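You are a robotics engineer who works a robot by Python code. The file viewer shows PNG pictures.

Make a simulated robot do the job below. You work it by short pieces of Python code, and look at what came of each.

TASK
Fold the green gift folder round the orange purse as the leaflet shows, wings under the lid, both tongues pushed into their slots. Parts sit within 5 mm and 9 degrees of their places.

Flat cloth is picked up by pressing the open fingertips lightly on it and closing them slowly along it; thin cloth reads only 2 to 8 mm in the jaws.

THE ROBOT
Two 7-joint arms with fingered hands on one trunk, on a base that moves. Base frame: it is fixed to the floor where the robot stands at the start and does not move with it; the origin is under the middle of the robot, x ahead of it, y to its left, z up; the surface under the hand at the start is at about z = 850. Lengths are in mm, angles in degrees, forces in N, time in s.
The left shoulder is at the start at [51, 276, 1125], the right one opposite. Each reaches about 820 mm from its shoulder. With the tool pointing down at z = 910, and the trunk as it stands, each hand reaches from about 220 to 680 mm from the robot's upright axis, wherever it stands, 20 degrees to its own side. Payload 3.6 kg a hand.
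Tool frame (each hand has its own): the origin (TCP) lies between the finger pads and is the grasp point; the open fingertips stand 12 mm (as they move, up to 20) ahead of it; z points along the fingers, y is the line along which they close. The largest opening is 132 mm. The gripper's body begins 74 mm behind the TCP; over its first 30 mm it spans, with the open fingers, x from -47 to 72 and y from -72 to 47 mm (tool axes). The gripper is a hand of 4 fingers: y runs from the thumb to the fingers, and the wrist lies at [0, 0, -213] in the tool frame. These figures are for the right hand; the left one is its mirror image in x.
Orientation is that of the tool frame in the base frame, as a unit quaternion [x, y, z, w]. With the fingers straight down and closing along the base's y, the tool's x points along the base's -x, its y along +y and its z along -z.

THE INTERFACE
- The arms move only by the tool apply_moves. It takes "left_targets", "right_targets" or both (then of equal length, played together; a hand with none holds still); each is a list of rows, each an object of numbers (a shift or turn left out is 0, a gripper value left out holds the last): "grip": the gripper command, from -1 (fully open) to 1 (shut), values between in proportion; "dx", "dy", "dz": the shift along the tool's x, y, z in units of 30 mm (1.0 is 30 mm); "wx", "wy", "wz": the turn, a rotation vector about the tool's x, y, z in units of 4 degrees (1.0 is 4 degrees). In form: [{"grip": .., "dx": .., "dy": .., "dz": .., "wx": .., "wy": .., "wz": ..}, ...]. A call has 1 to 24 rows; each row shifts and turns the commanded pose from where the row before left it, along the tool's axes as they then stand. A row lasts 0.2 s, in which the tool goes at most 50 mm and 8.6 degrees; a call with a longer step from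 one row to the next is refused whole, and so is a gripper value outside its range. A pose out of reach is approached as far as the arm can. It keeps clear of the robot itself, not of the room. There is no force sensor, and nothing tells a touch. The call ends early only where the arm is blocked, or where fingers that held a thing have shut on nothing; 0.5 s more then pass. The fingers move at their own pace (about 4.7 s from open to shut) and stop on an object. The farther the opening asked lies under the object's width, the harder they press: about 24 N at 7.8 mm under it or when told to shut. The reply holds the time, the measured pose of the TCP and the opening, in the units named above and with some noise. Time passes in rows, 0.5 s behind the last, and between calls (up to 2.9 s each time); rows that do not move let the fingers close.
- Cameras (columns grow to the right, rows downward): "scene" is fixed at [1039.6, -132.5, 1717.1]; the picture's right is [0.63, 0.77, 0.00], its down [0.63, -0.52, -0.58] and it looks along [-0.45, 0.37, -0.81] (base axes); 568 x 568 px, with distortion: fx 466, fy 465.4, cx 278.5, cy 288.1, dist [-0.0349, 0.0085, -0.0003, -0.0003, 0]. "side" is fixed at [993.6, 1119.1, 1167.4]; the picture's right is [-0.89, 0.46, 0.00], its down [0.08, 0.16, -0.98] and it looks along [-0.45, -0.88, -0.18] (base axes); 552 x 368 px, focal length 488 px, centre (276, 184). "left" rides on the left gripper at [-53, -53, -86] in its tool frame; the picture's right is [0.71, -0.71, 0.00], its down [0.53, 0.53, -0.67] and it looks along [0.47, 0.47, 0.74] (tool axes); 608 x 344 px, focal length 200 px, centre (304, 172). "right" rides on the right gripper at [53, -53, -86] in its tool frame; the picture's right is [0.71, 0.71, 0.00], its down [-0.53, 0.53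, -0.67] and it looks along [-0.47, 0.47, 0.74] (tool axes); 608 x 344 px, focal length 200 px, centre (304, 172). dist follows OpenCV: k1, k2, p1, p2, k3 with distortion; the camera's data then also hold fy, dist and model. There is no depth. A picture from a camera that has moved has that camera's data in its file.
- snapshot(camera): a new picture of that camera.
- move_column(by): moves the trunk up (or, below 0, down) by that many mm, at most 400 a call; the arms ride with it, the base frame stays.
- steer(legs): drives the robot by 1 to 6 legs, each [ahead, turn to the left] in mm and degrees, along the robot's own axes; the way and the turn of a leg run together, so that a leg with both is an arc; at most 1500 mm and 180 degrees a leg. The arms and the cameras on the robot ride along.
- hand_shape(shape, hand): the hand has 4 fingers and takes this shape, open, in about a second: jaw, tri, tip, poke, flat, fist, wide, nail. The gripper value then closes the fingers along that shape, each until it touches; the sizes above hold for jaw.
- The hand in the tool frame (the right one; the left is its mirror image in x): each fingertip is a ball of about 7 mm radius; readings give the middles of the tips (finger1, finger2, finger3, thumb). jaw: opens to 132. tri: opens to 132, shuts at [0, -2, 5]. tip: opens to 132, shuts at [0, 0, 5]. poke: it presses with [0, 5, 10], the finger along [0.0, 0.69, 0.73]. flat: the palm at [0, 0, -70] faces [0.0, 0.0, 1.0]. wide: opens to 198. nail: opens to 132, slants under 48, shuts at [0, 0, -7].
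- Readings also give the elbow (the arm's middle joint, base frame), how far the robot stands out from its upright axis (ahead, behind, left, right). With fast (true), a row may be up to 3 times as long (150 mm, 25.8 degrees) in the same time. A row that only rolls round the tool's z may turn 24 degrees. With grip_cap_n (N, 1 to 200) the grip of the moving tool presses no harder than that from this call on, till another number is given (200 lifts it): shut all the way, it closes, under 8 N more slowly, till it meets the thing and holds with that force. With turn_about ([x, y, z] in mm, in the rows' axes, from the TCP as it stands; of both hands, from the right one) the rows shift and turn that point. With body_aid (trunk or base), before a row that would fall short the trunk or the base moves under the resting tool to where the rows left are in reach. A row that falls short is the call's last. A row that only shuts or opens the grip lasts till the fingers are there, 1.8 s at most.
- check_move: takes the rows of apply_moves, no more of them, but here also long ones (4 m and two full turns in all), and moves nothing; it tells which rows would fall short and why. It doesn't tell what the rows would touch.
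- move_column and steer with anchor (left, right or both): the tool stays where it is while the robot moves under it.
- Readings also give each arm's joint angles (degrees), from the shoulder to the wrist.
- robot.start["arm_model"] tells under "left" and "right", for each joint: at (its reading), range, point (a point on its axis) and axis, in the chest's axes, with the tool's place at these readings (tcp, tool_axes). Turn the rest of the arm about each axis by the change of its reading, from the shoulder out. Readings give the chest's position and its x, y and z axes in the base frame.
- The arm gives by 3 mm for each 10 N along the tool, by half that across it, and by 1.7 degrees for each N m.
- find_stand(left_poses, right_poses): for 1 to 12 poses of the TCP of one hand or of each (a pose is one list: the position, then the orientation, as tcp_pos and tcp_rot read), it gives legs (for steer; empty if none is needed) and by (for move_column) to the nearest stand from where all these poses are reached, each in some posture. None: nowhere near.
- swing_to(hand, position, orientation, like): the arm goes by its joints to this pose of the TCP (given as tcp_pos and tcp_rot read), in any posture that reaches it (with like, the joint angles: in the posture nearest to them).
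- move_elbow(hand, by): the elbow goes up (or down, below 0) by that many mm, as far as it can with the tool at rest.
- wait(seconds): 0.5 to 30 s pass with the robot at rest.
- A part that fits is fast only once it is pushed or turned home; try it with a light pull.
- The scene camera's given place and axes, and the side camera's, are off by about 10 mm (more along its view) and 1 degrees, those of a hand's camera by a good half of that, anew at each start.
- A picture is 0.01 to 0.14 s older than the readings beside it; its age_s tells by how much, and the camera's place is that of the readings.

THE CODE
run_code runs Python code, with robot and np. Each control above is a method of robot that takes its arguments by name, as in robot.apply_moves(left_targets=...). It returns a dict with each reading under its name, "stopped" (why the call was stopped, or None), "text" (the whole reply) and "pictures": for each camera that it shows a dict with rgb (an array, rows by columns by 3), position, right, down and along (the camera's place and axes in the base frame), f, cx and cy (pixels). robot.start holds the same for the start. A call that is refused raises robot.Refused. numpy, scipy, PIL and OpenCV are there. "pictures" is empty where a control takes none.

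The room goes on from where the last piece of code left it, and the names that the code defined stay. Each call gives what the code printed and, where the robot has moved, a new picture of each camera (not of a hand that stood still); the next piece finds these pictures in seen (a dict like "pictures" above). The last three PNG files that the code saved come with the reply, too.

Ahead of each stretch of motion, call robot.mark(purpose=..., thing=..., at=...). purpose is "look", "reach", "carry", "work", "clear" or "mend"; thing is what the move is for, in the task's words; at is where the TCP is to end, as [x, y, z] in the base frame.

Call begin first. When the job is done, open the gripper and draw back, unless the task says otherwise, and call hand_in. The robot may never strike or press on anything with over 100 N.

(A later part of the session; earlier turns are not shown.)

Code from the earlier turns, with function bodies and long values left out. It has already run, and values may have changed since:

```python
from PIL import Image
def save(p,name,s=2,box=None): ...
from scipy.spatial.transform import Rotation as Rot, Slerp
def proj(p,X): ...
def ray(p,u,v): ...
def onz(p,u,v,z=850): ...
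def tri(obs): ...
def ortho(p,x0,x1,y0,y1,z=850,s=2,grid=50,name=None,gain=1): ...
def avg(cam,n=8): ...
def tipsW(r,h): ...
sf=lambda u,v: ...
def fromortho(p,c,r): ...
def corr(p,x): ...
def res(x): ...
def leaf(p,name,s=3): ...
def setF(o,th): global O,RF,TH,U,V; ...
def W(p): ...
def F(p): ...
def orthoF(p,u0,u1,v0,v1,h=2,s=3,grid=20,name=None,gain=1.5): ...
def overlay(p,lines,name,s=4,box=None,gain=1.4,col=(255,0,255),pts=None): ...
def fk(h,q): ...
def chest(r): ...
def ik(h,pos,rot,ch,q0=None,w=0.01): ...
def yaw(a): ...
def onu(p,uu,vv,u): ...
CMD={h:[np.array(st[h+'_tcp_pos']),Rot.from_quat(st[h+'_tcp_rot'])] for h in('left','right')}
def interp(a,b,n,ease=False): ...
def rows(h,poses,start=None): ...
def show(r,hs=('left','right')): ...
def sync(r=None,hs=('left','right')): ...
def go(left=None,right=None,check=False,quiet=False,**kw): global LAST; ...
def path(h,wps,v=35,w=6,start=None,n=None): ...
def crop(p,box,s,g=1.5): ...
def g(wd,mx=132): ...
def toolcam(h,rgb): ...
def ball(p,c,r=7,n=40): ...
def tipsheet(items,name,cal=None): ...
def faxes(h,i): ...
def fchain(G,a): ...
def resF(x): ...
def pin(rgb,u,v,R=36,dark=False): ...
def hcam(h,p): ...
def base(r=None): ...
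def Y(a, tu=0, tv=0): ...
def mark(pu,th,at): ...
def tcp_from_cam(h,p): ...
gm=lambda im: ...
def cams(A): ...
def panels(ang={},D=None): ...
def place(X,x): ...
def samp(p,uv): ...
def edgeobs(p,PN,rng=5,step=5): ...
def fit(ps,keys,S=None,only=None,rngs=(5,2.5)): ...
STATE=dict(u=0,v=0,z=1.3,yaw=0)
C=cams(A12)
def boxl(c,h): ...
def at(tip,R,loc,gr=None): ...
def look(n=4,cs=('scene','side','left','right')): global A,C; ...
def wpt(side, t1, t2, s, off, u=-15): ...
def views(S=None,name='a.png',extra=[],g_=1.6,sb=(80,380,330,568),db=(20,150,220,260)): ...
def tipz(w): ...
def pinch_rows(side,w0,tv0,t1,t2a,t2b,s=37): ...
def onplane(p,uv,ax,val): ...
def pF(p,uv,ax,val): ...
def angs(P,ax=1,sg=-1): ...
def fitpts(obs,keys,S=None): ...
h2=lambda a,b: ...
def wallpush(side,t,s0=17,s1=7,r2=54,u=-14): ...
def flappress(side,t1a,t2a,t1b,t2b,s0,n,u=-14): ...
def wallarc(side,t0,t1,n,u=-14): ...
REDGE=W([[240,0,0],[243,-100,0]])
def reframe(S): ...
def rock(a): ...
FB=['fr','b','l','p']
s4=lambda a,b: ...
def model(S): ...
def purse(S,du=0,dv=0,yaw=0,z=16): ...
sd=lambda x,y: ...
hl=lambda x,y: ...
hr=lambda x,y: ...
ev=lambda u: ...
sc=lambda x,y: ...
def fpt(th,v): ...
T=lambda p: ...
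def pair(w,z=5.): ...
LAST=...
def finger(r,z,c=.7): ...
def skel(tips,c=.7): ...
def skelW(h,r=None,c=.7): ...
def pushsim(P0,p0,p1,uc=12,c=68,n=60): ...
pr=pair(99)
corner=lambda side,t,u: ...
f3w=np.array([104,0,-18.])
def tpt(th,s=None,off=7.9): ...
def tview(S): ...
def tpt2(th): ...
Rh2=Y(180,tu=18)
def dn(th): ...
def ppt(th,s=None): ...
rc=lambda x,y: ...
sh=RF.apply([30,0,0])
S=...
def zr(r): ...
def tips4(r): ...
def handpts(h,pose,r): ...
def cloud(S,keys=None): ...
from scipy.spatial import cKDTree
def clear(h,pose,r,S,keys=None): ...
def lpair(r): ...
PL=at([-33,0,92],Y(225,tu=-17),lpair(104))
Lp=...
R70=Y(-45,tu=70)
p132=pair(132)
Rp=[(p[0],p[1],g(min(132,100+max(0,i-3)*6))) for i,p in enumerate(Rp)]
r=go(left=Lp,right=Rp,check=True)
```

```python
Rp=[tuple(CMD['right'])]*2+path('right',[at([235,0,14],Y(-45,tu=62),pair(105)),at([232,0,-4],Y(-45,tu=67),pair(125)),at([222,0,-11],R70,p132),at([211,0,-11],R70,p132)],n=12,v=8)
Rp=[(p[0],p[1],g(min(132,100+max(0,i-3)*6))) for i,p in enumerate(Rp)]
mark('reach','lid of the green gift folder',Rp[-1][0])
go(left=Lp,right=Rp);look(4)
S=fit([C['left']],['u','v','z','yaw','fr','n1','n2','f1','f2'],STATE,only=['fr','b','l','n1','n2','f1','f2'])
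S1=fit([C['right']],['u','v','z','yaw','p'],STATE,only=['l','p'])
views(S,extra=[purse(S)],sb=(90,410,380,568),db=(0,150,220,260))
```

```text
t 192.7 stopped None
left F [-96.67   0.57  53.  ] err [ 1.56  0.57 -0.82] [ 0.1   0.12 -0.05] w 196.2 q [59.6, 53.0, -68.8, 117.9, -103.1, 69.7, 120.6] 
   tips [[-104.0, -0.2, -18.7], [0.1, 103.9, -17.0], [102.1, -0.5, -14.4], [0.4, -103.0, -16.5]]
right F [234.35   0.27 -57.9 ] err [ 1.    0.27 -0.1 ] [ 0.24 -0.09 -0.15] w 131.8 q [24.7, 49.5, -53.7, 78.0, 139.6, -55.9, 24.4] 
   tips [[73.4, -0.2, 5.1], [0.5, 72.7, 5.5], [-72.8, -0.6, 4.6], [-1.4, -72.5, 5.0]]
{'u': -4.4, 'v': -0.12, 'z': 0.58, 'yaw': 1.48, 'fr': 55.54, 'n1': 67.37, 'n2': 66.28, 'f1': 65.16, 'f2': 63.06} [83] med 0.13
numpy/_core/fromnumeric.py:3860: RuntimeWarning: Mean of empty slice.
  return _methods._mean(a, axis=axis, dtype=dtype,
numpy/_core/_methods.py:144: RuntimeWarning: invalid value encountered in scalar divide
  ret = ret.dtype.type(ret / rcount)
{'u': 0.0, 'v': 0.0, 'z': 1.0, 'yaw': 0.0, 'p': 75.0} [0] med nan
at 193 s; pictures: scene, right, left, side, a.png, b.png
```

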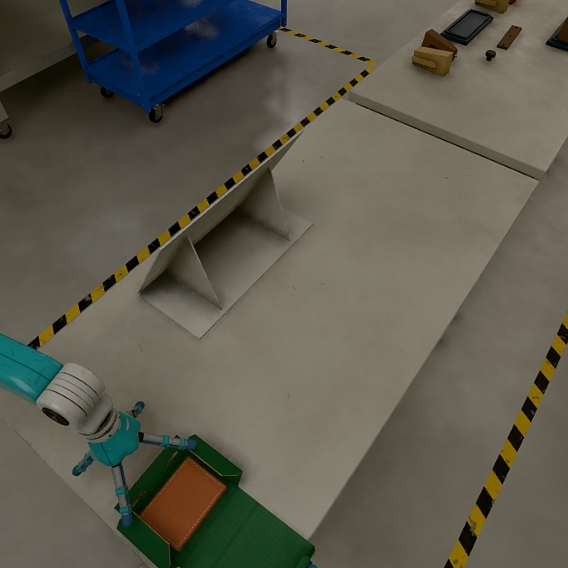

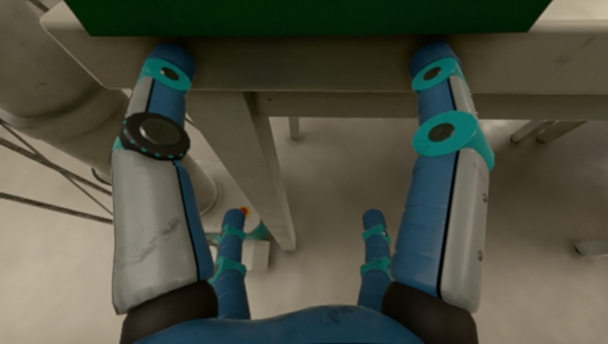

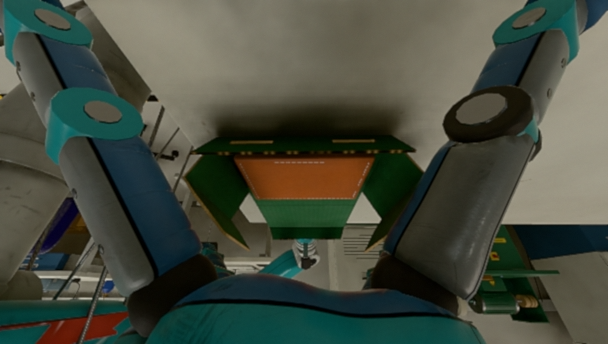

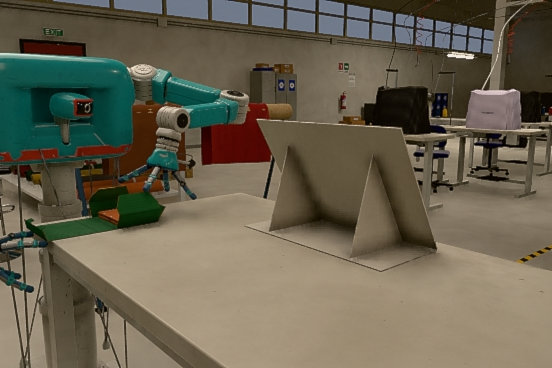

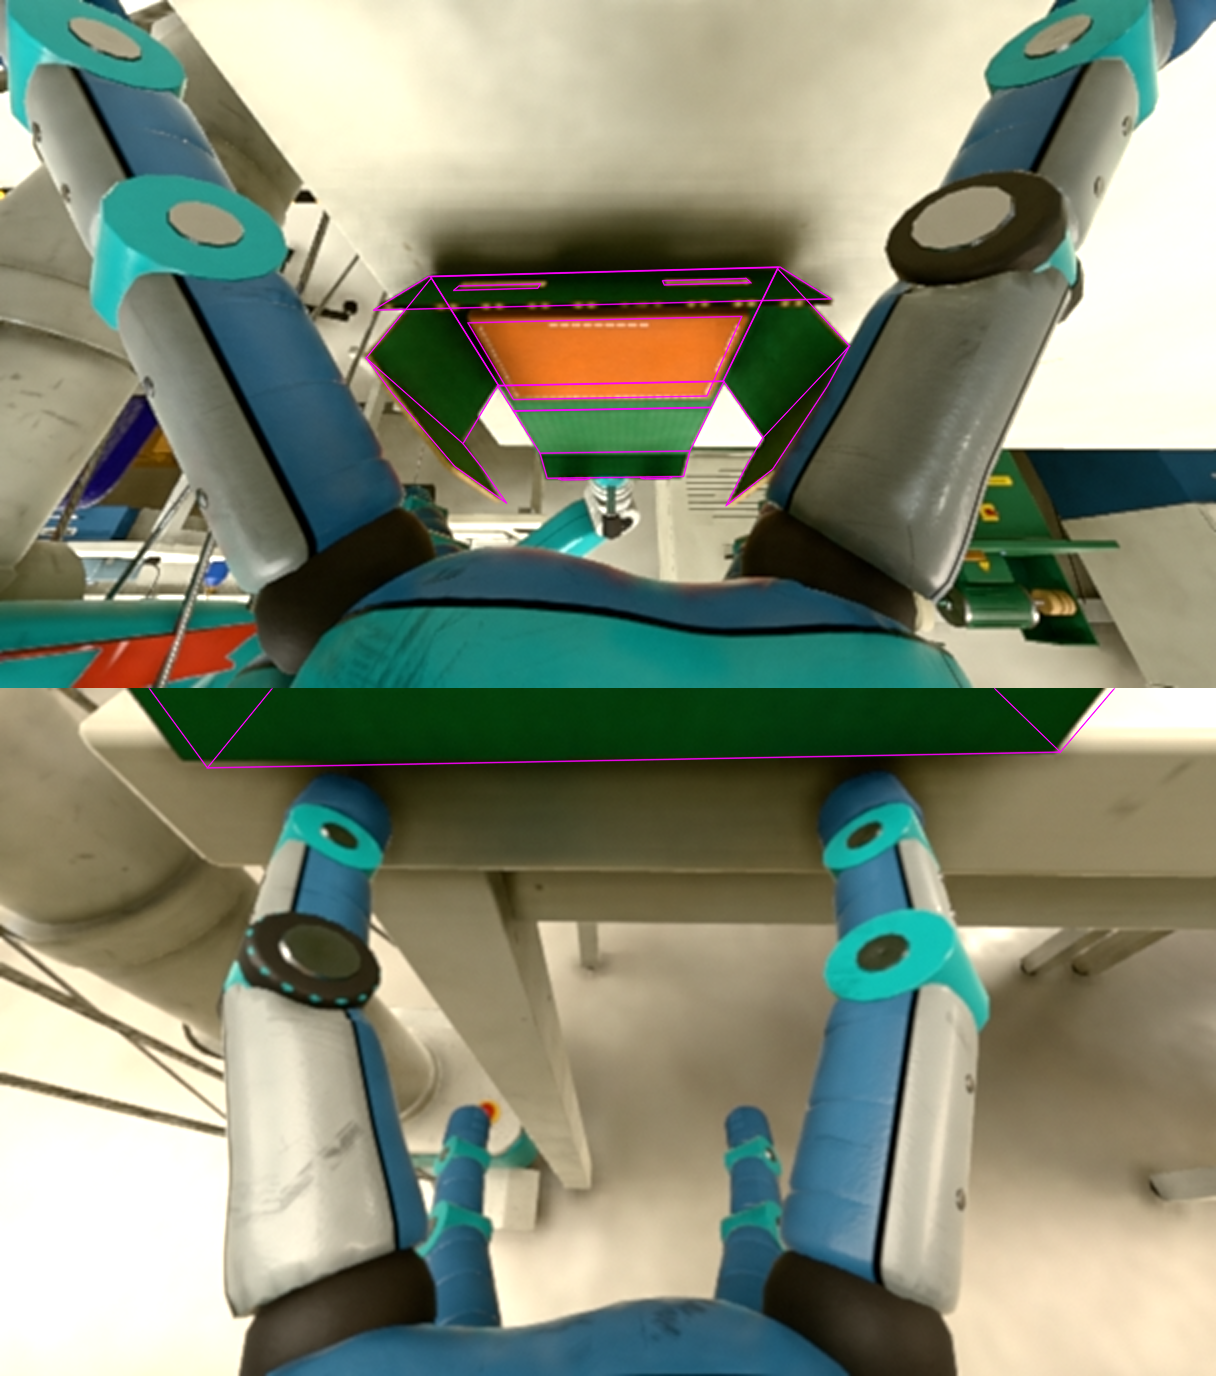

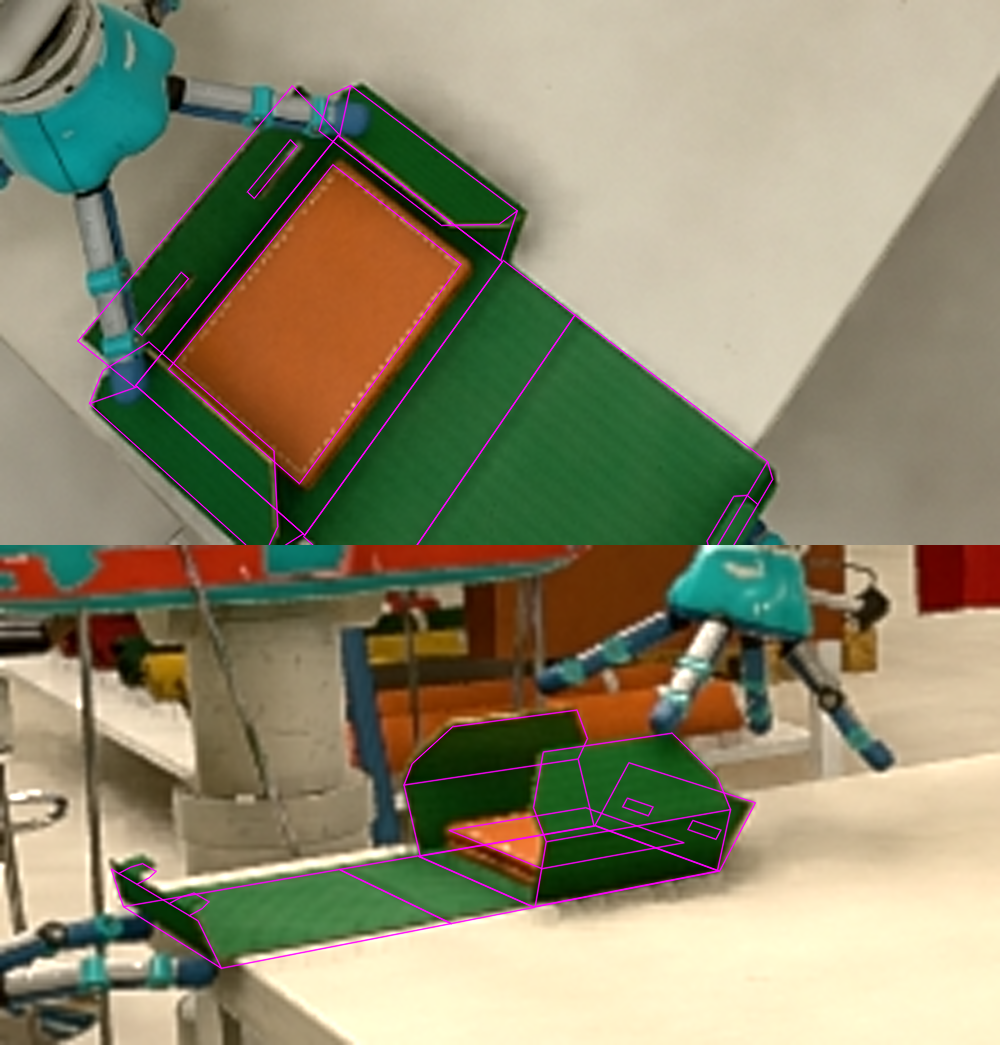

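```python
def wingpath(f):
    t1=62+f*(82-62);t2=67+f*(101-67);p=wpt(1,t1,t2,44.2-1.5*f,7.9,-33);r=min(104,(p[1]-STATE['v'])*np.sqrt(2))
    return at([-33,0,p[2]],Y(225,tu=-17-9*f),lpair(r),g(2*(r-7),198)),r,p
fs=np.linspace(0,1,15)
for f in fs[::2]: q,r,p=wingpath(f);print(round(f,2),p.round(1),round(r,1),round(q[2],2))
Lp=[at([-33,0,85],Y(225,tu=-17),lpair(104))[:2]]+[wingpath(f)[0] for f in fs[:9]]
mark('work','wings of the green gift folder',Lp[-1][0])
r=go(left=Lp,check=True)
if 'every row' in r['text']:
    go(left=Lp);look(2);f=fs[8];print(wingpath(f)[1:],F(tipsW(LAST,'left')))
    S={**STATE,'n1':62+20*f,'f1':62+20*f,'n2':67+34*f,'f2':67+34*f};views(S,sb=(90,410,380,568),db=(0,150,220,260))
```

```text
0.0 [-33.   73.5  78.6] 104.0 -0.96
0.14 [-33.   66.7  76.1] 94.3 -0.76
0.29 [-33.   60.3  73. ] 85.3 -0.58
0.43 [-33.   54.5  69.2] 77.1 -0.42
0.57 [-33.   49.3  64.9] 69.7 -0.27
0.71 [-33.   44.8  60.1] 63.3 -0.14
0.86 [-33.   41.   54.9] 58.0 -0.03
1.0 [-33.   37.9  49.5] 53.6 0.06
every row is in reach
left fingertips at the last pose, as now bent (base frame): [[674.0, -275.0, 889.0], [806.0, -239.0, 944.0], [768.0, -99.0, 941.0], [637.0, -133.0, 888.0]]
t 195.2 stopped None
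left F [-79.75  -0.49  50.2 ] err [ 0.79 -0.49 -0.71] [0.17 0.47 0.01] w 145.9 q [57.3, 52.0, -67.6, 117.4, -103.6, 65.8, 119.7] 
   tips [[-69.1, -0.5, 4.5], [0.4, 103.7, -15.5], [70.3, -0.3, 5.3], [-0.5, -70.8, 4.8]]
(np.float64(69.71031207969318), array([-33.  ,  49.29,  64.86])) [[-123.82  -48.94   27.7 ]
 [ -17.05  -73.64   91.57]
 [ -31.81   49.41   63.7 ]
 [-124.85   49.28   27.27]]
at 196 s; pictures: scene, left, side, a.png, b.png
```

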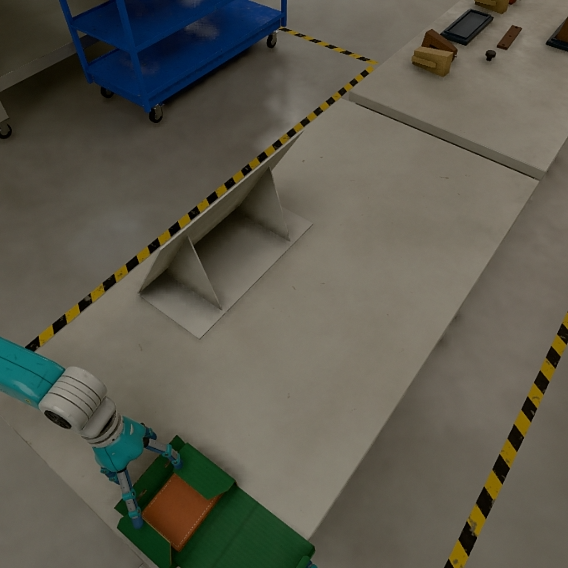

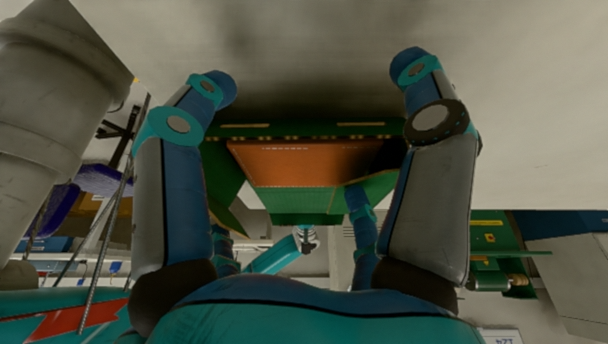

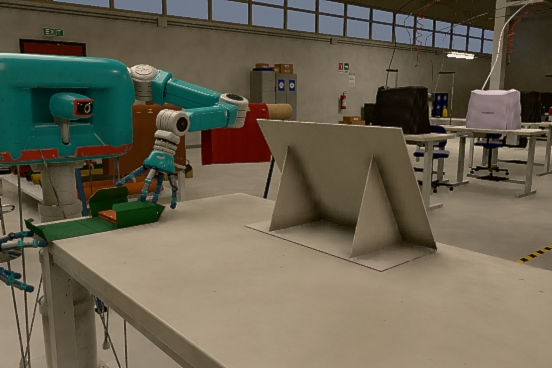

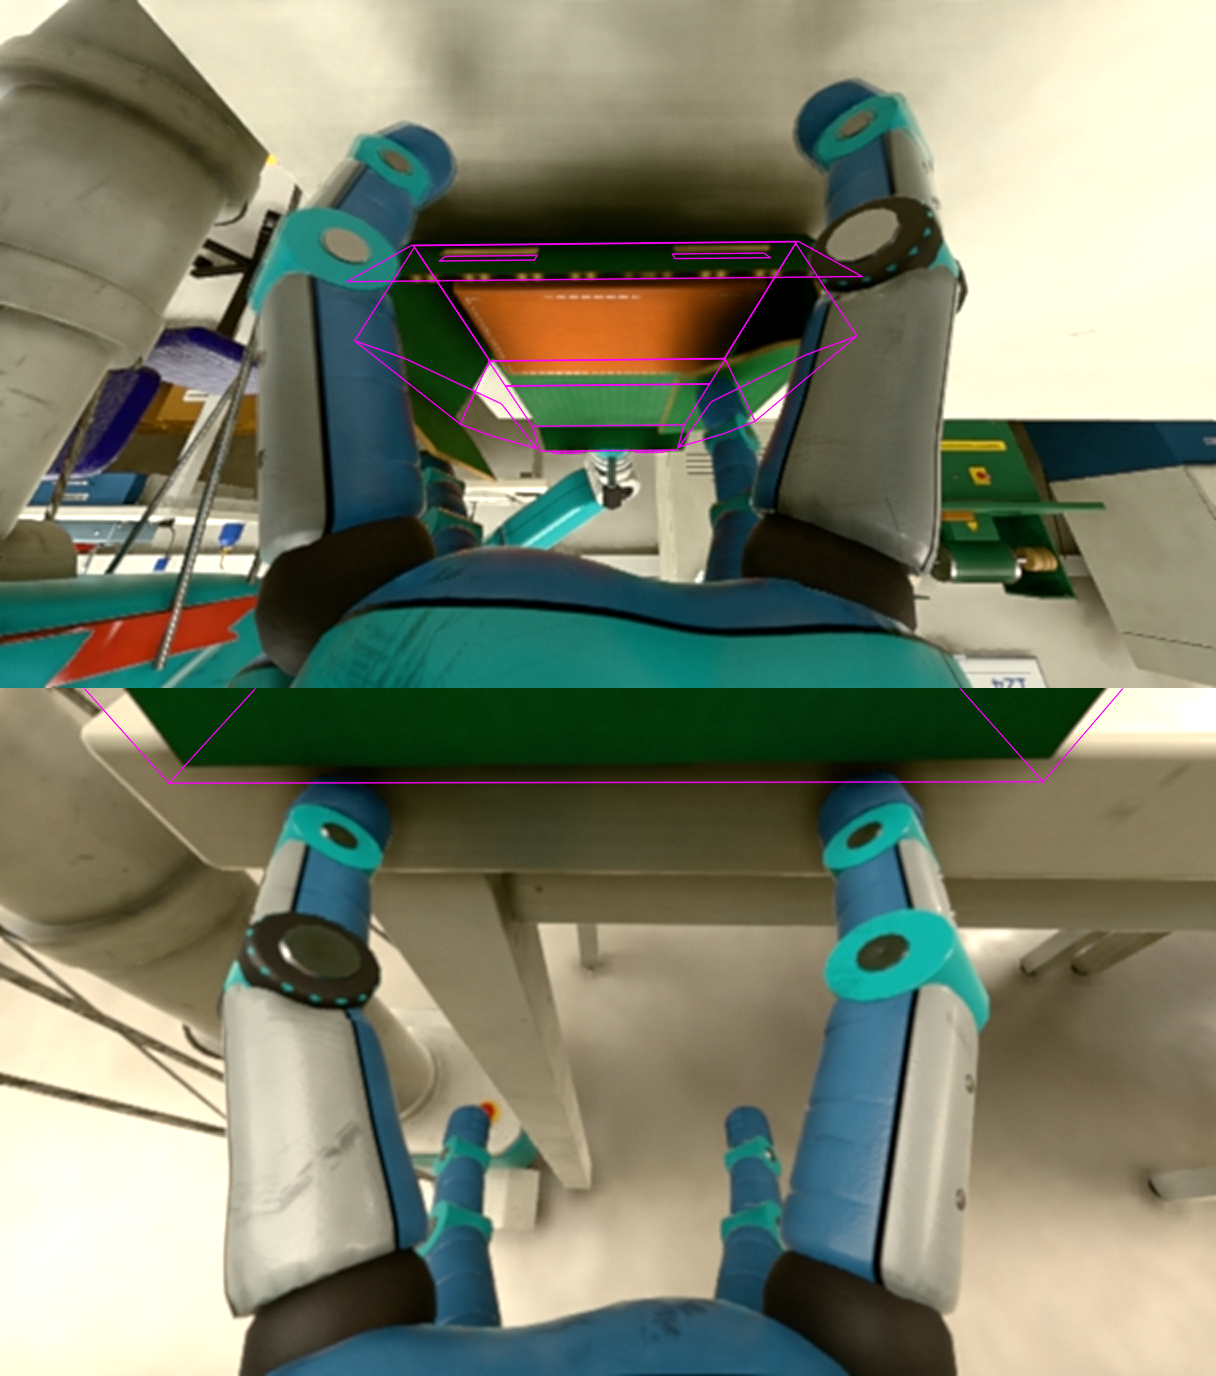

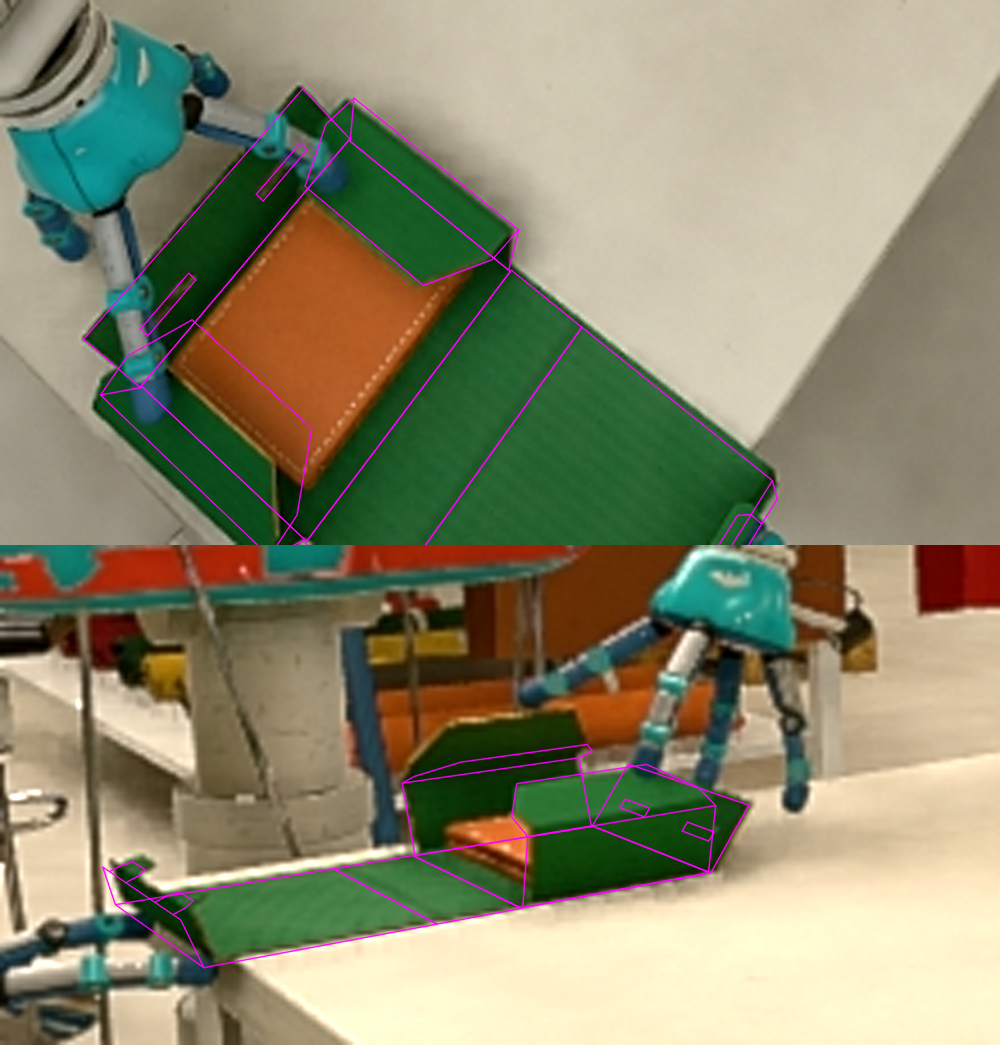

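```python
import re as _re,ast
def tipsnow(h):
    t=robot.check_move(**{h+'_targets':[{'dx':0}]})['text'];return np.array(ast.literal_eval(_re.search(r'frame\): (\[\[.*\]\])',t).group(1)))
tp=tipsnow('left');print(F(tp));print(Rot.from_quat(LAST['left_tcp_rot']).inv().apply(tp-LAST['left_tcp_pos']))
print(LAST['text'])
look(3);views(S,sb=(90,410,380,568),db=(0,150,220,260))
```

```text
[[-121.22  -48.83   26.  ]
 [ -30.53  -50.59   64.  ]
 [ -28.8    51.51   66.  ]
 [-122.02   47.73   27.  ]]
[[-67.77   0.69   7.04]
 [  0.57  71.38   5.21]
 [ 74.37   0.79   4.28]
 [  0.19 -67.92   6.09]]
t: 195.2
left_tcp_pos: [726.4, -184.5, 900.2]
left_tcp_rot: [0.85, 0.492, 0.182, 0.047]
left_gripper_width: 145.9
left_shape: wide
left_fingertips: [[-69.1, -0.5, 4.5], [0.4, 103.7, -15.5], [70.3, -0.3, 5.3], [-0.5, -70.8, 4.8]]
left_joint angles: [57.3, 52.0, -67.6, 117.4, -103.6, 65.8, 119.7]
left_elbow: [412.5, -370.9, 1126.9]
right_tcp_pos: [1028.3, -101.6, 792.2]
right_tcp_rot: [0.211, 0.792, -0.286, -0.497]
right_gripper_width: 131.8
right_shape: jaw
right_fingertips: [[73.4, -0.2, 5.1], [0.5, 72.7, 5.5], [-72.8, -0.6, 4.6], [-1.4, -72.5, 5.0]]
right_joint angles: [24.7, 49.6, -53.7, 78.2, 139.6, -55.8, 24.6]
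right_elbow: [1378.8, -242.2, 1014.9]
left joints allow a turn about the tool's z of: [290.0, -80.0]
trunk travel left (down, up): [-481.0, 195.0]
robot x, y, heading: [938.8, -518.9, 104.3]
stands out: [446.0, 252.0, 532.0, 568.0]
chest position: [933.8, -515.5, 1203.2]
chest axes: [[-0.2435, 0.9698, -0.0143], [-0.9699, -0.2435, 0.0], [-0.0035, 0.0139, 0.9999]]
at 196 s; pictures: scene, left, side, a.png, b.png
```

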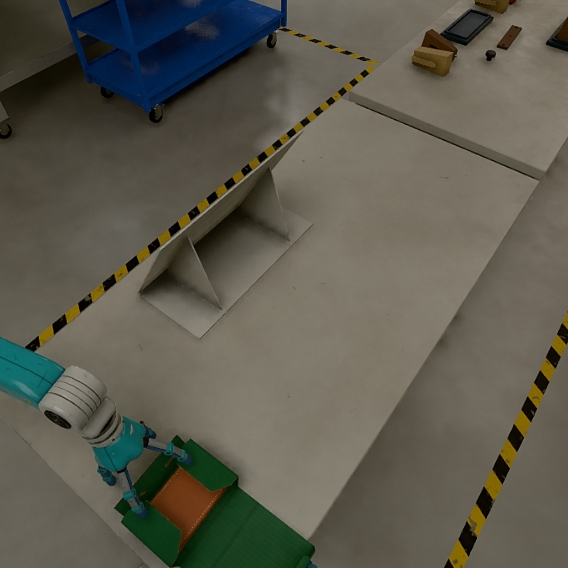

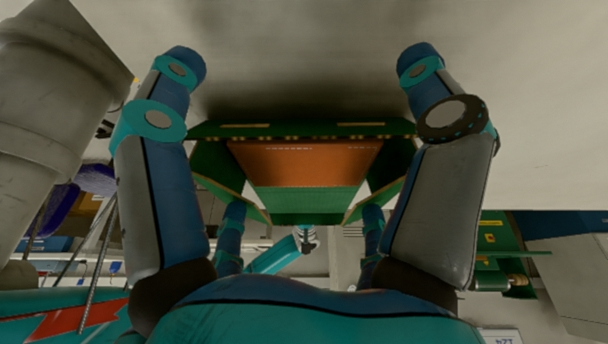

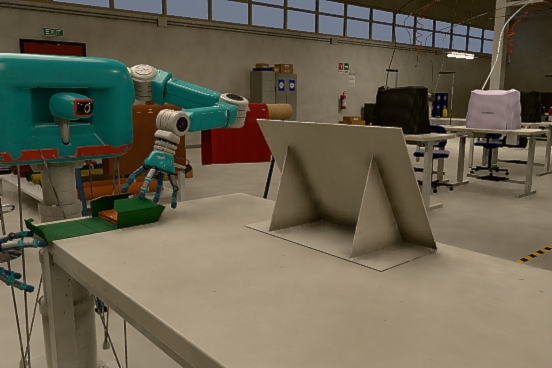

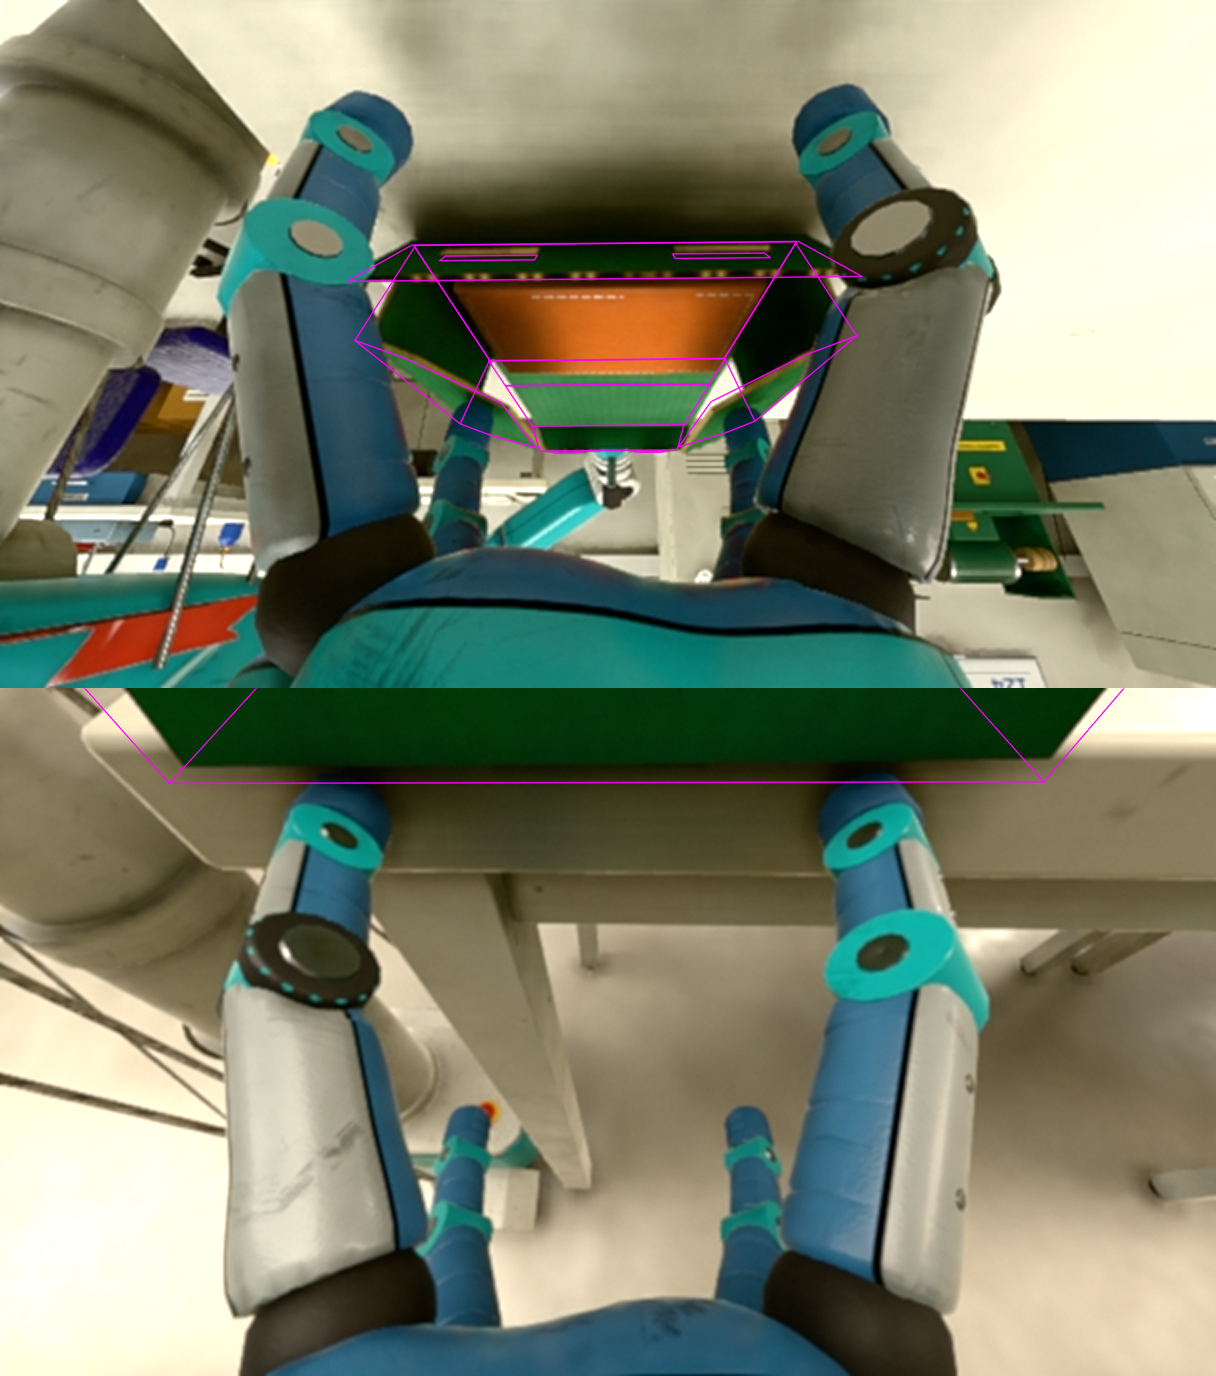

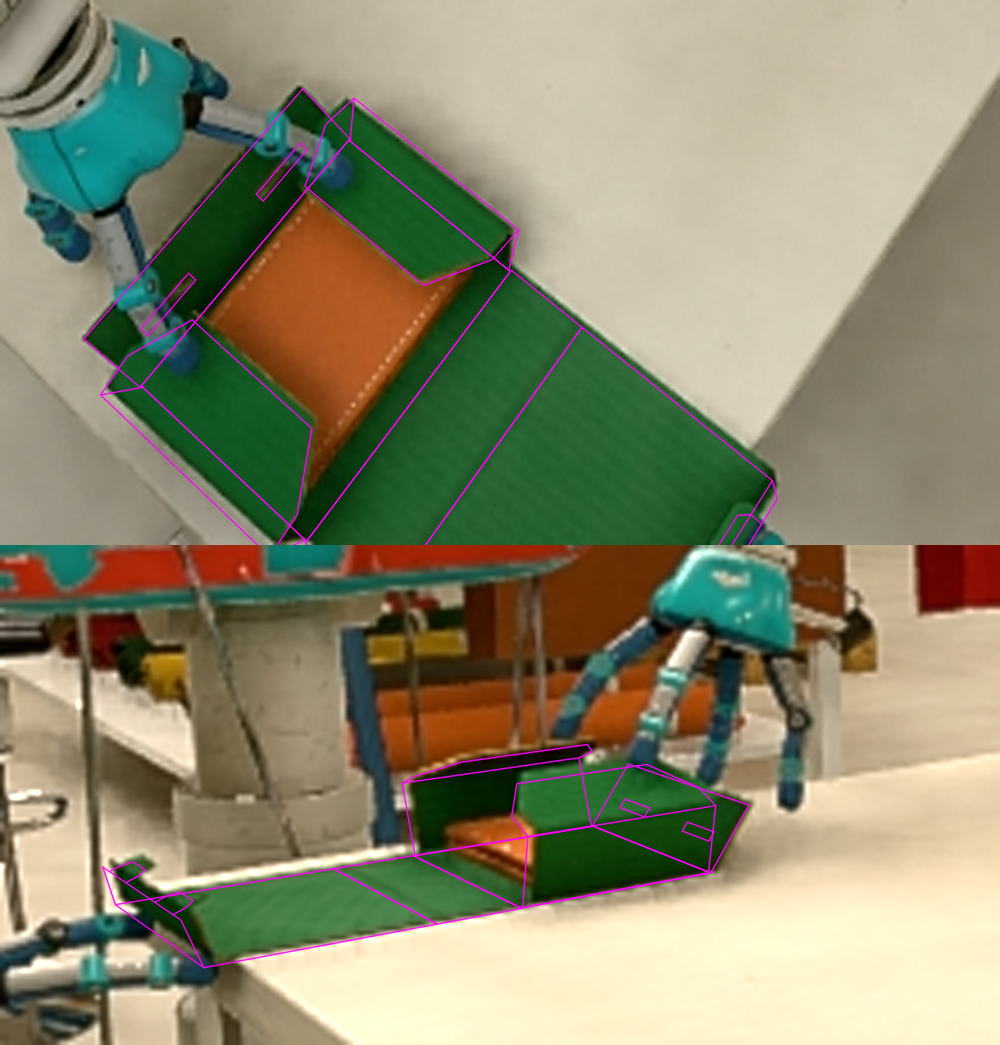

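```python
reframe({'u':-3.7,'v':0,'yaw':.3})
def lpose(v,z,lean,u=-29):
    r=v*np.sqrt(2);return at([u,0,z],Y(225,tu=-lean),lpair(r),g(2*(r-7),198))
Lp=[lpose(v,z,l) for v,z,l in[(46,62,23),(43,59,24),(40,56,25),(39,54,25.5),(39,52,26),(39,50.5,26),(39,50,26)]]
def lidpt(tb,tl,d,off=7.9):
    return np.array([55.5,0,1.3])+45.5*dn(tb)[0]+d*dn(tb+tl)[0]+off*dn(tb+tl)[1]
Rp=[at(p,Y(-45,tu=l),p132)[:2] for p,l in[([213.3,0,-8],70),([213,0,-3],70),([212.8,0,4],70),([211,0,12],70),(lidpt(5.5,5.5,109),69),(lidpt(8,8,107),68),(lidpt(11,11,105),67)]]
mark('work','lid of the green gift folder',Rp[-1][0])
r=go(left=Lp,right=Rp,check=True)
if 'every row' in r['text']:
    go(left=Lp,right=Rp);look(3);print(F(tipsnow('left')))
    S={**STATE,'n1':83,'f1':83,'n2':99,'f2':99,'b':11,'l':11};views(S,sb=(90,410,380,568),db=(0,150,220,260))
```

```text
every row is in reach
left fingertips at the last pose, as now bent (base frame): [[711.0, -239.0, 860.0], [796.0, -218.0, 904.0], [771.0, -119.0, 906.0], [684.0, -146.0, 861.0]]
right fingertips at the last pose, as now bent (base frame): [[979.0, -61.0, 893.0], [1019.0, -50.0, 798.0], [1046.0, -149.0, 798.0], [1007.0, -160.0, 893.0]]
t 198.4 stopped None
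left F [-65.91   0.22  36.5 ] err [ 0.34  0.22 -0.9 ] [-0.12  0.15  0.02] w 92.6 q [54.1, 51.2, -67.3, 115.8, -104.5, 61.3, 117.5] 
   tips [[-53.5, -0.7, 4.8], [0.3, 54.4, 6.3], [55.1, -0.4, 5.7], [-0.1, -54.2, 4.8]]
right F [227.49   0.6   -1.7 ] err [2.24 0.6  1.87] [ 0.01  0.11 -0.06] w 131.8 q [27.7, 56.7, -54.4, 91.9, 136.2, -49.5, 36.2] 
   tips [[71.6, 0.3, 5.4], [0.5, 72.7, 5.5], [-72.8, -0.6, 4.6], [0.3, -72.1, 7.1]]
[[-97.4  -38.28  15.  ]
 [-26.63 -41.24  49.  ]
 [-26.1   39.54  49.  ]
 [-97.93  38.64  15.  ]]
at 199 s; pictures: scene, right, left, side, a.png, b.png
```

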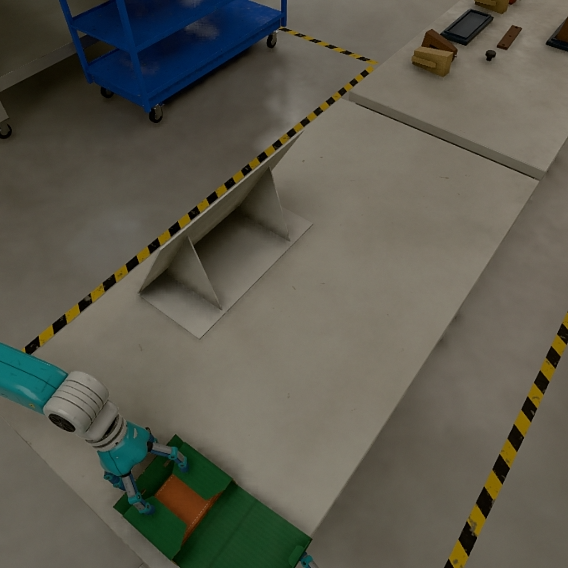

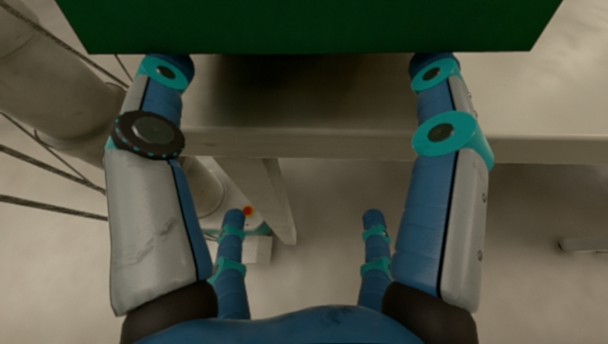

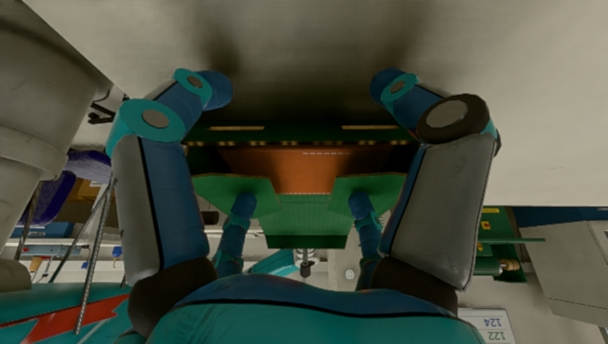

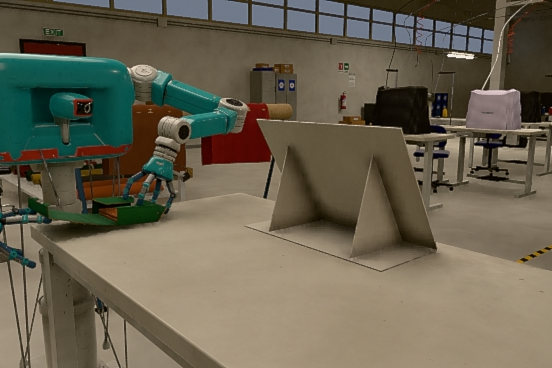

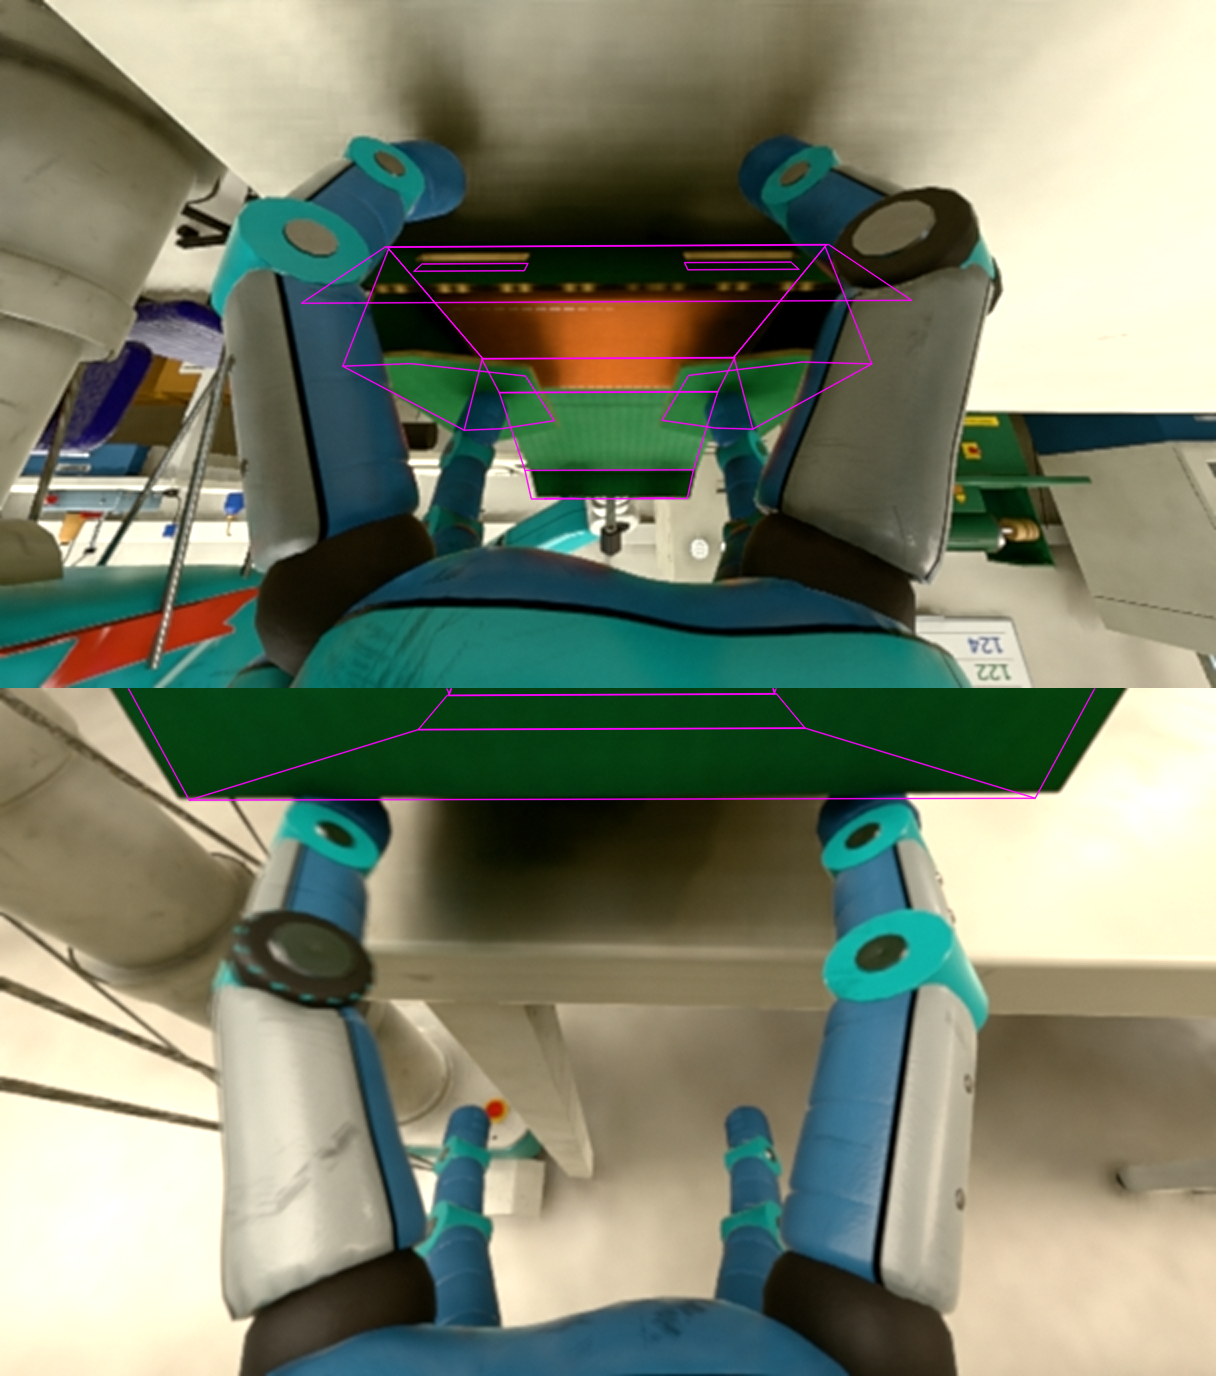

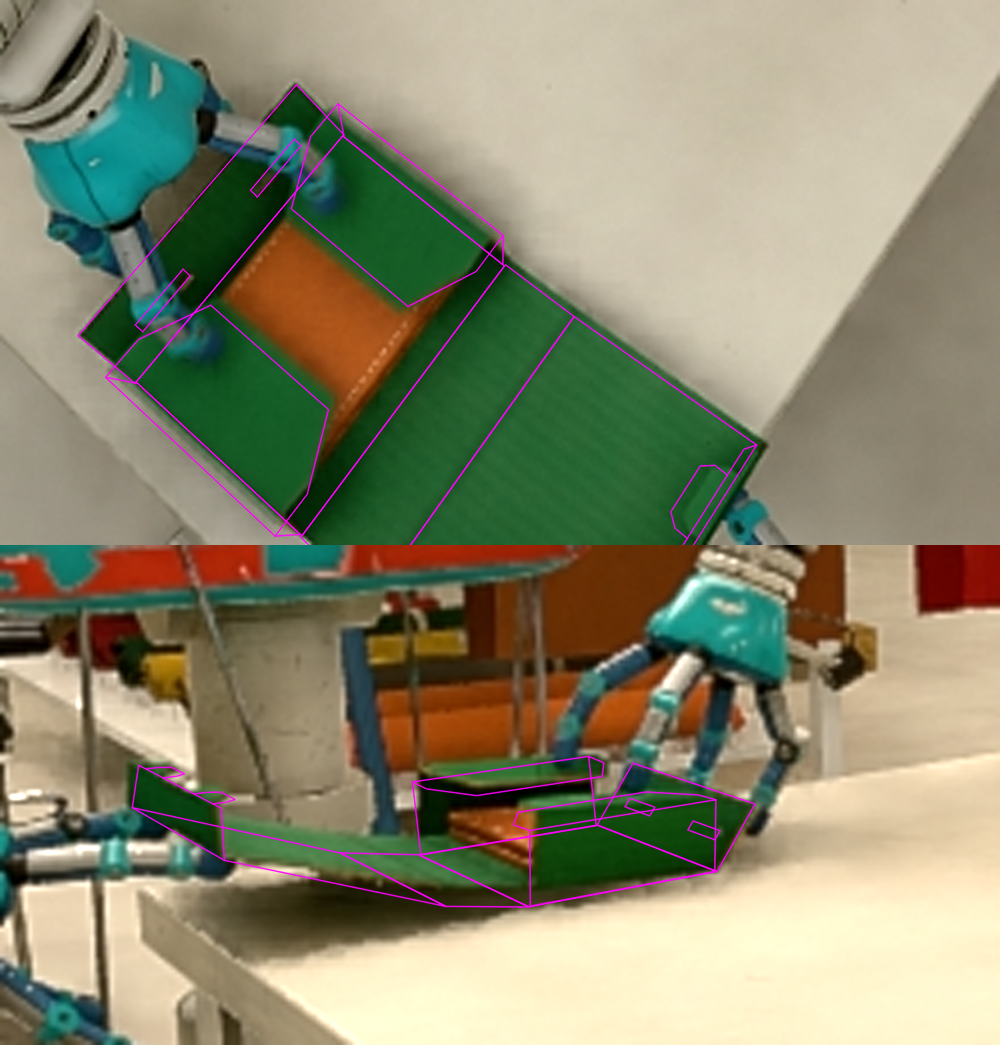

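```python
S={**STATE,'pc':-55.5,'pb':0,'pit':-6,'b':8,'l':5,'n1':85,'f1':85,'n2':99,'f2':99,'u':3}
S=fit([C['side'],C['scene'],C['left']],['u','v','yaw','pit','b','l','p','fr','n1','n2','f1','f2'],S,rngs=(3,2,2))
views(S,sb=(90,410,380,568),db=(10,170,190,250))
Image.fromarray(crop(C['side'],(10,170,190,250),7)).save('c.png')
```

```text
{'u': 1.66, 'v': 1.27, 'yaw': 0.63, 'pit': -4.53, 'b': 13.81, 'l': -4.36, 'p': 73.8, 'fr': 53.18, 'n1': 88.25, 'n2': -2437.09, 'f1': 88.85, 'f2': 453.29} [70, 142, 54] med 0.27
at 199 s; pictures: a.png, b.png, c.png
```

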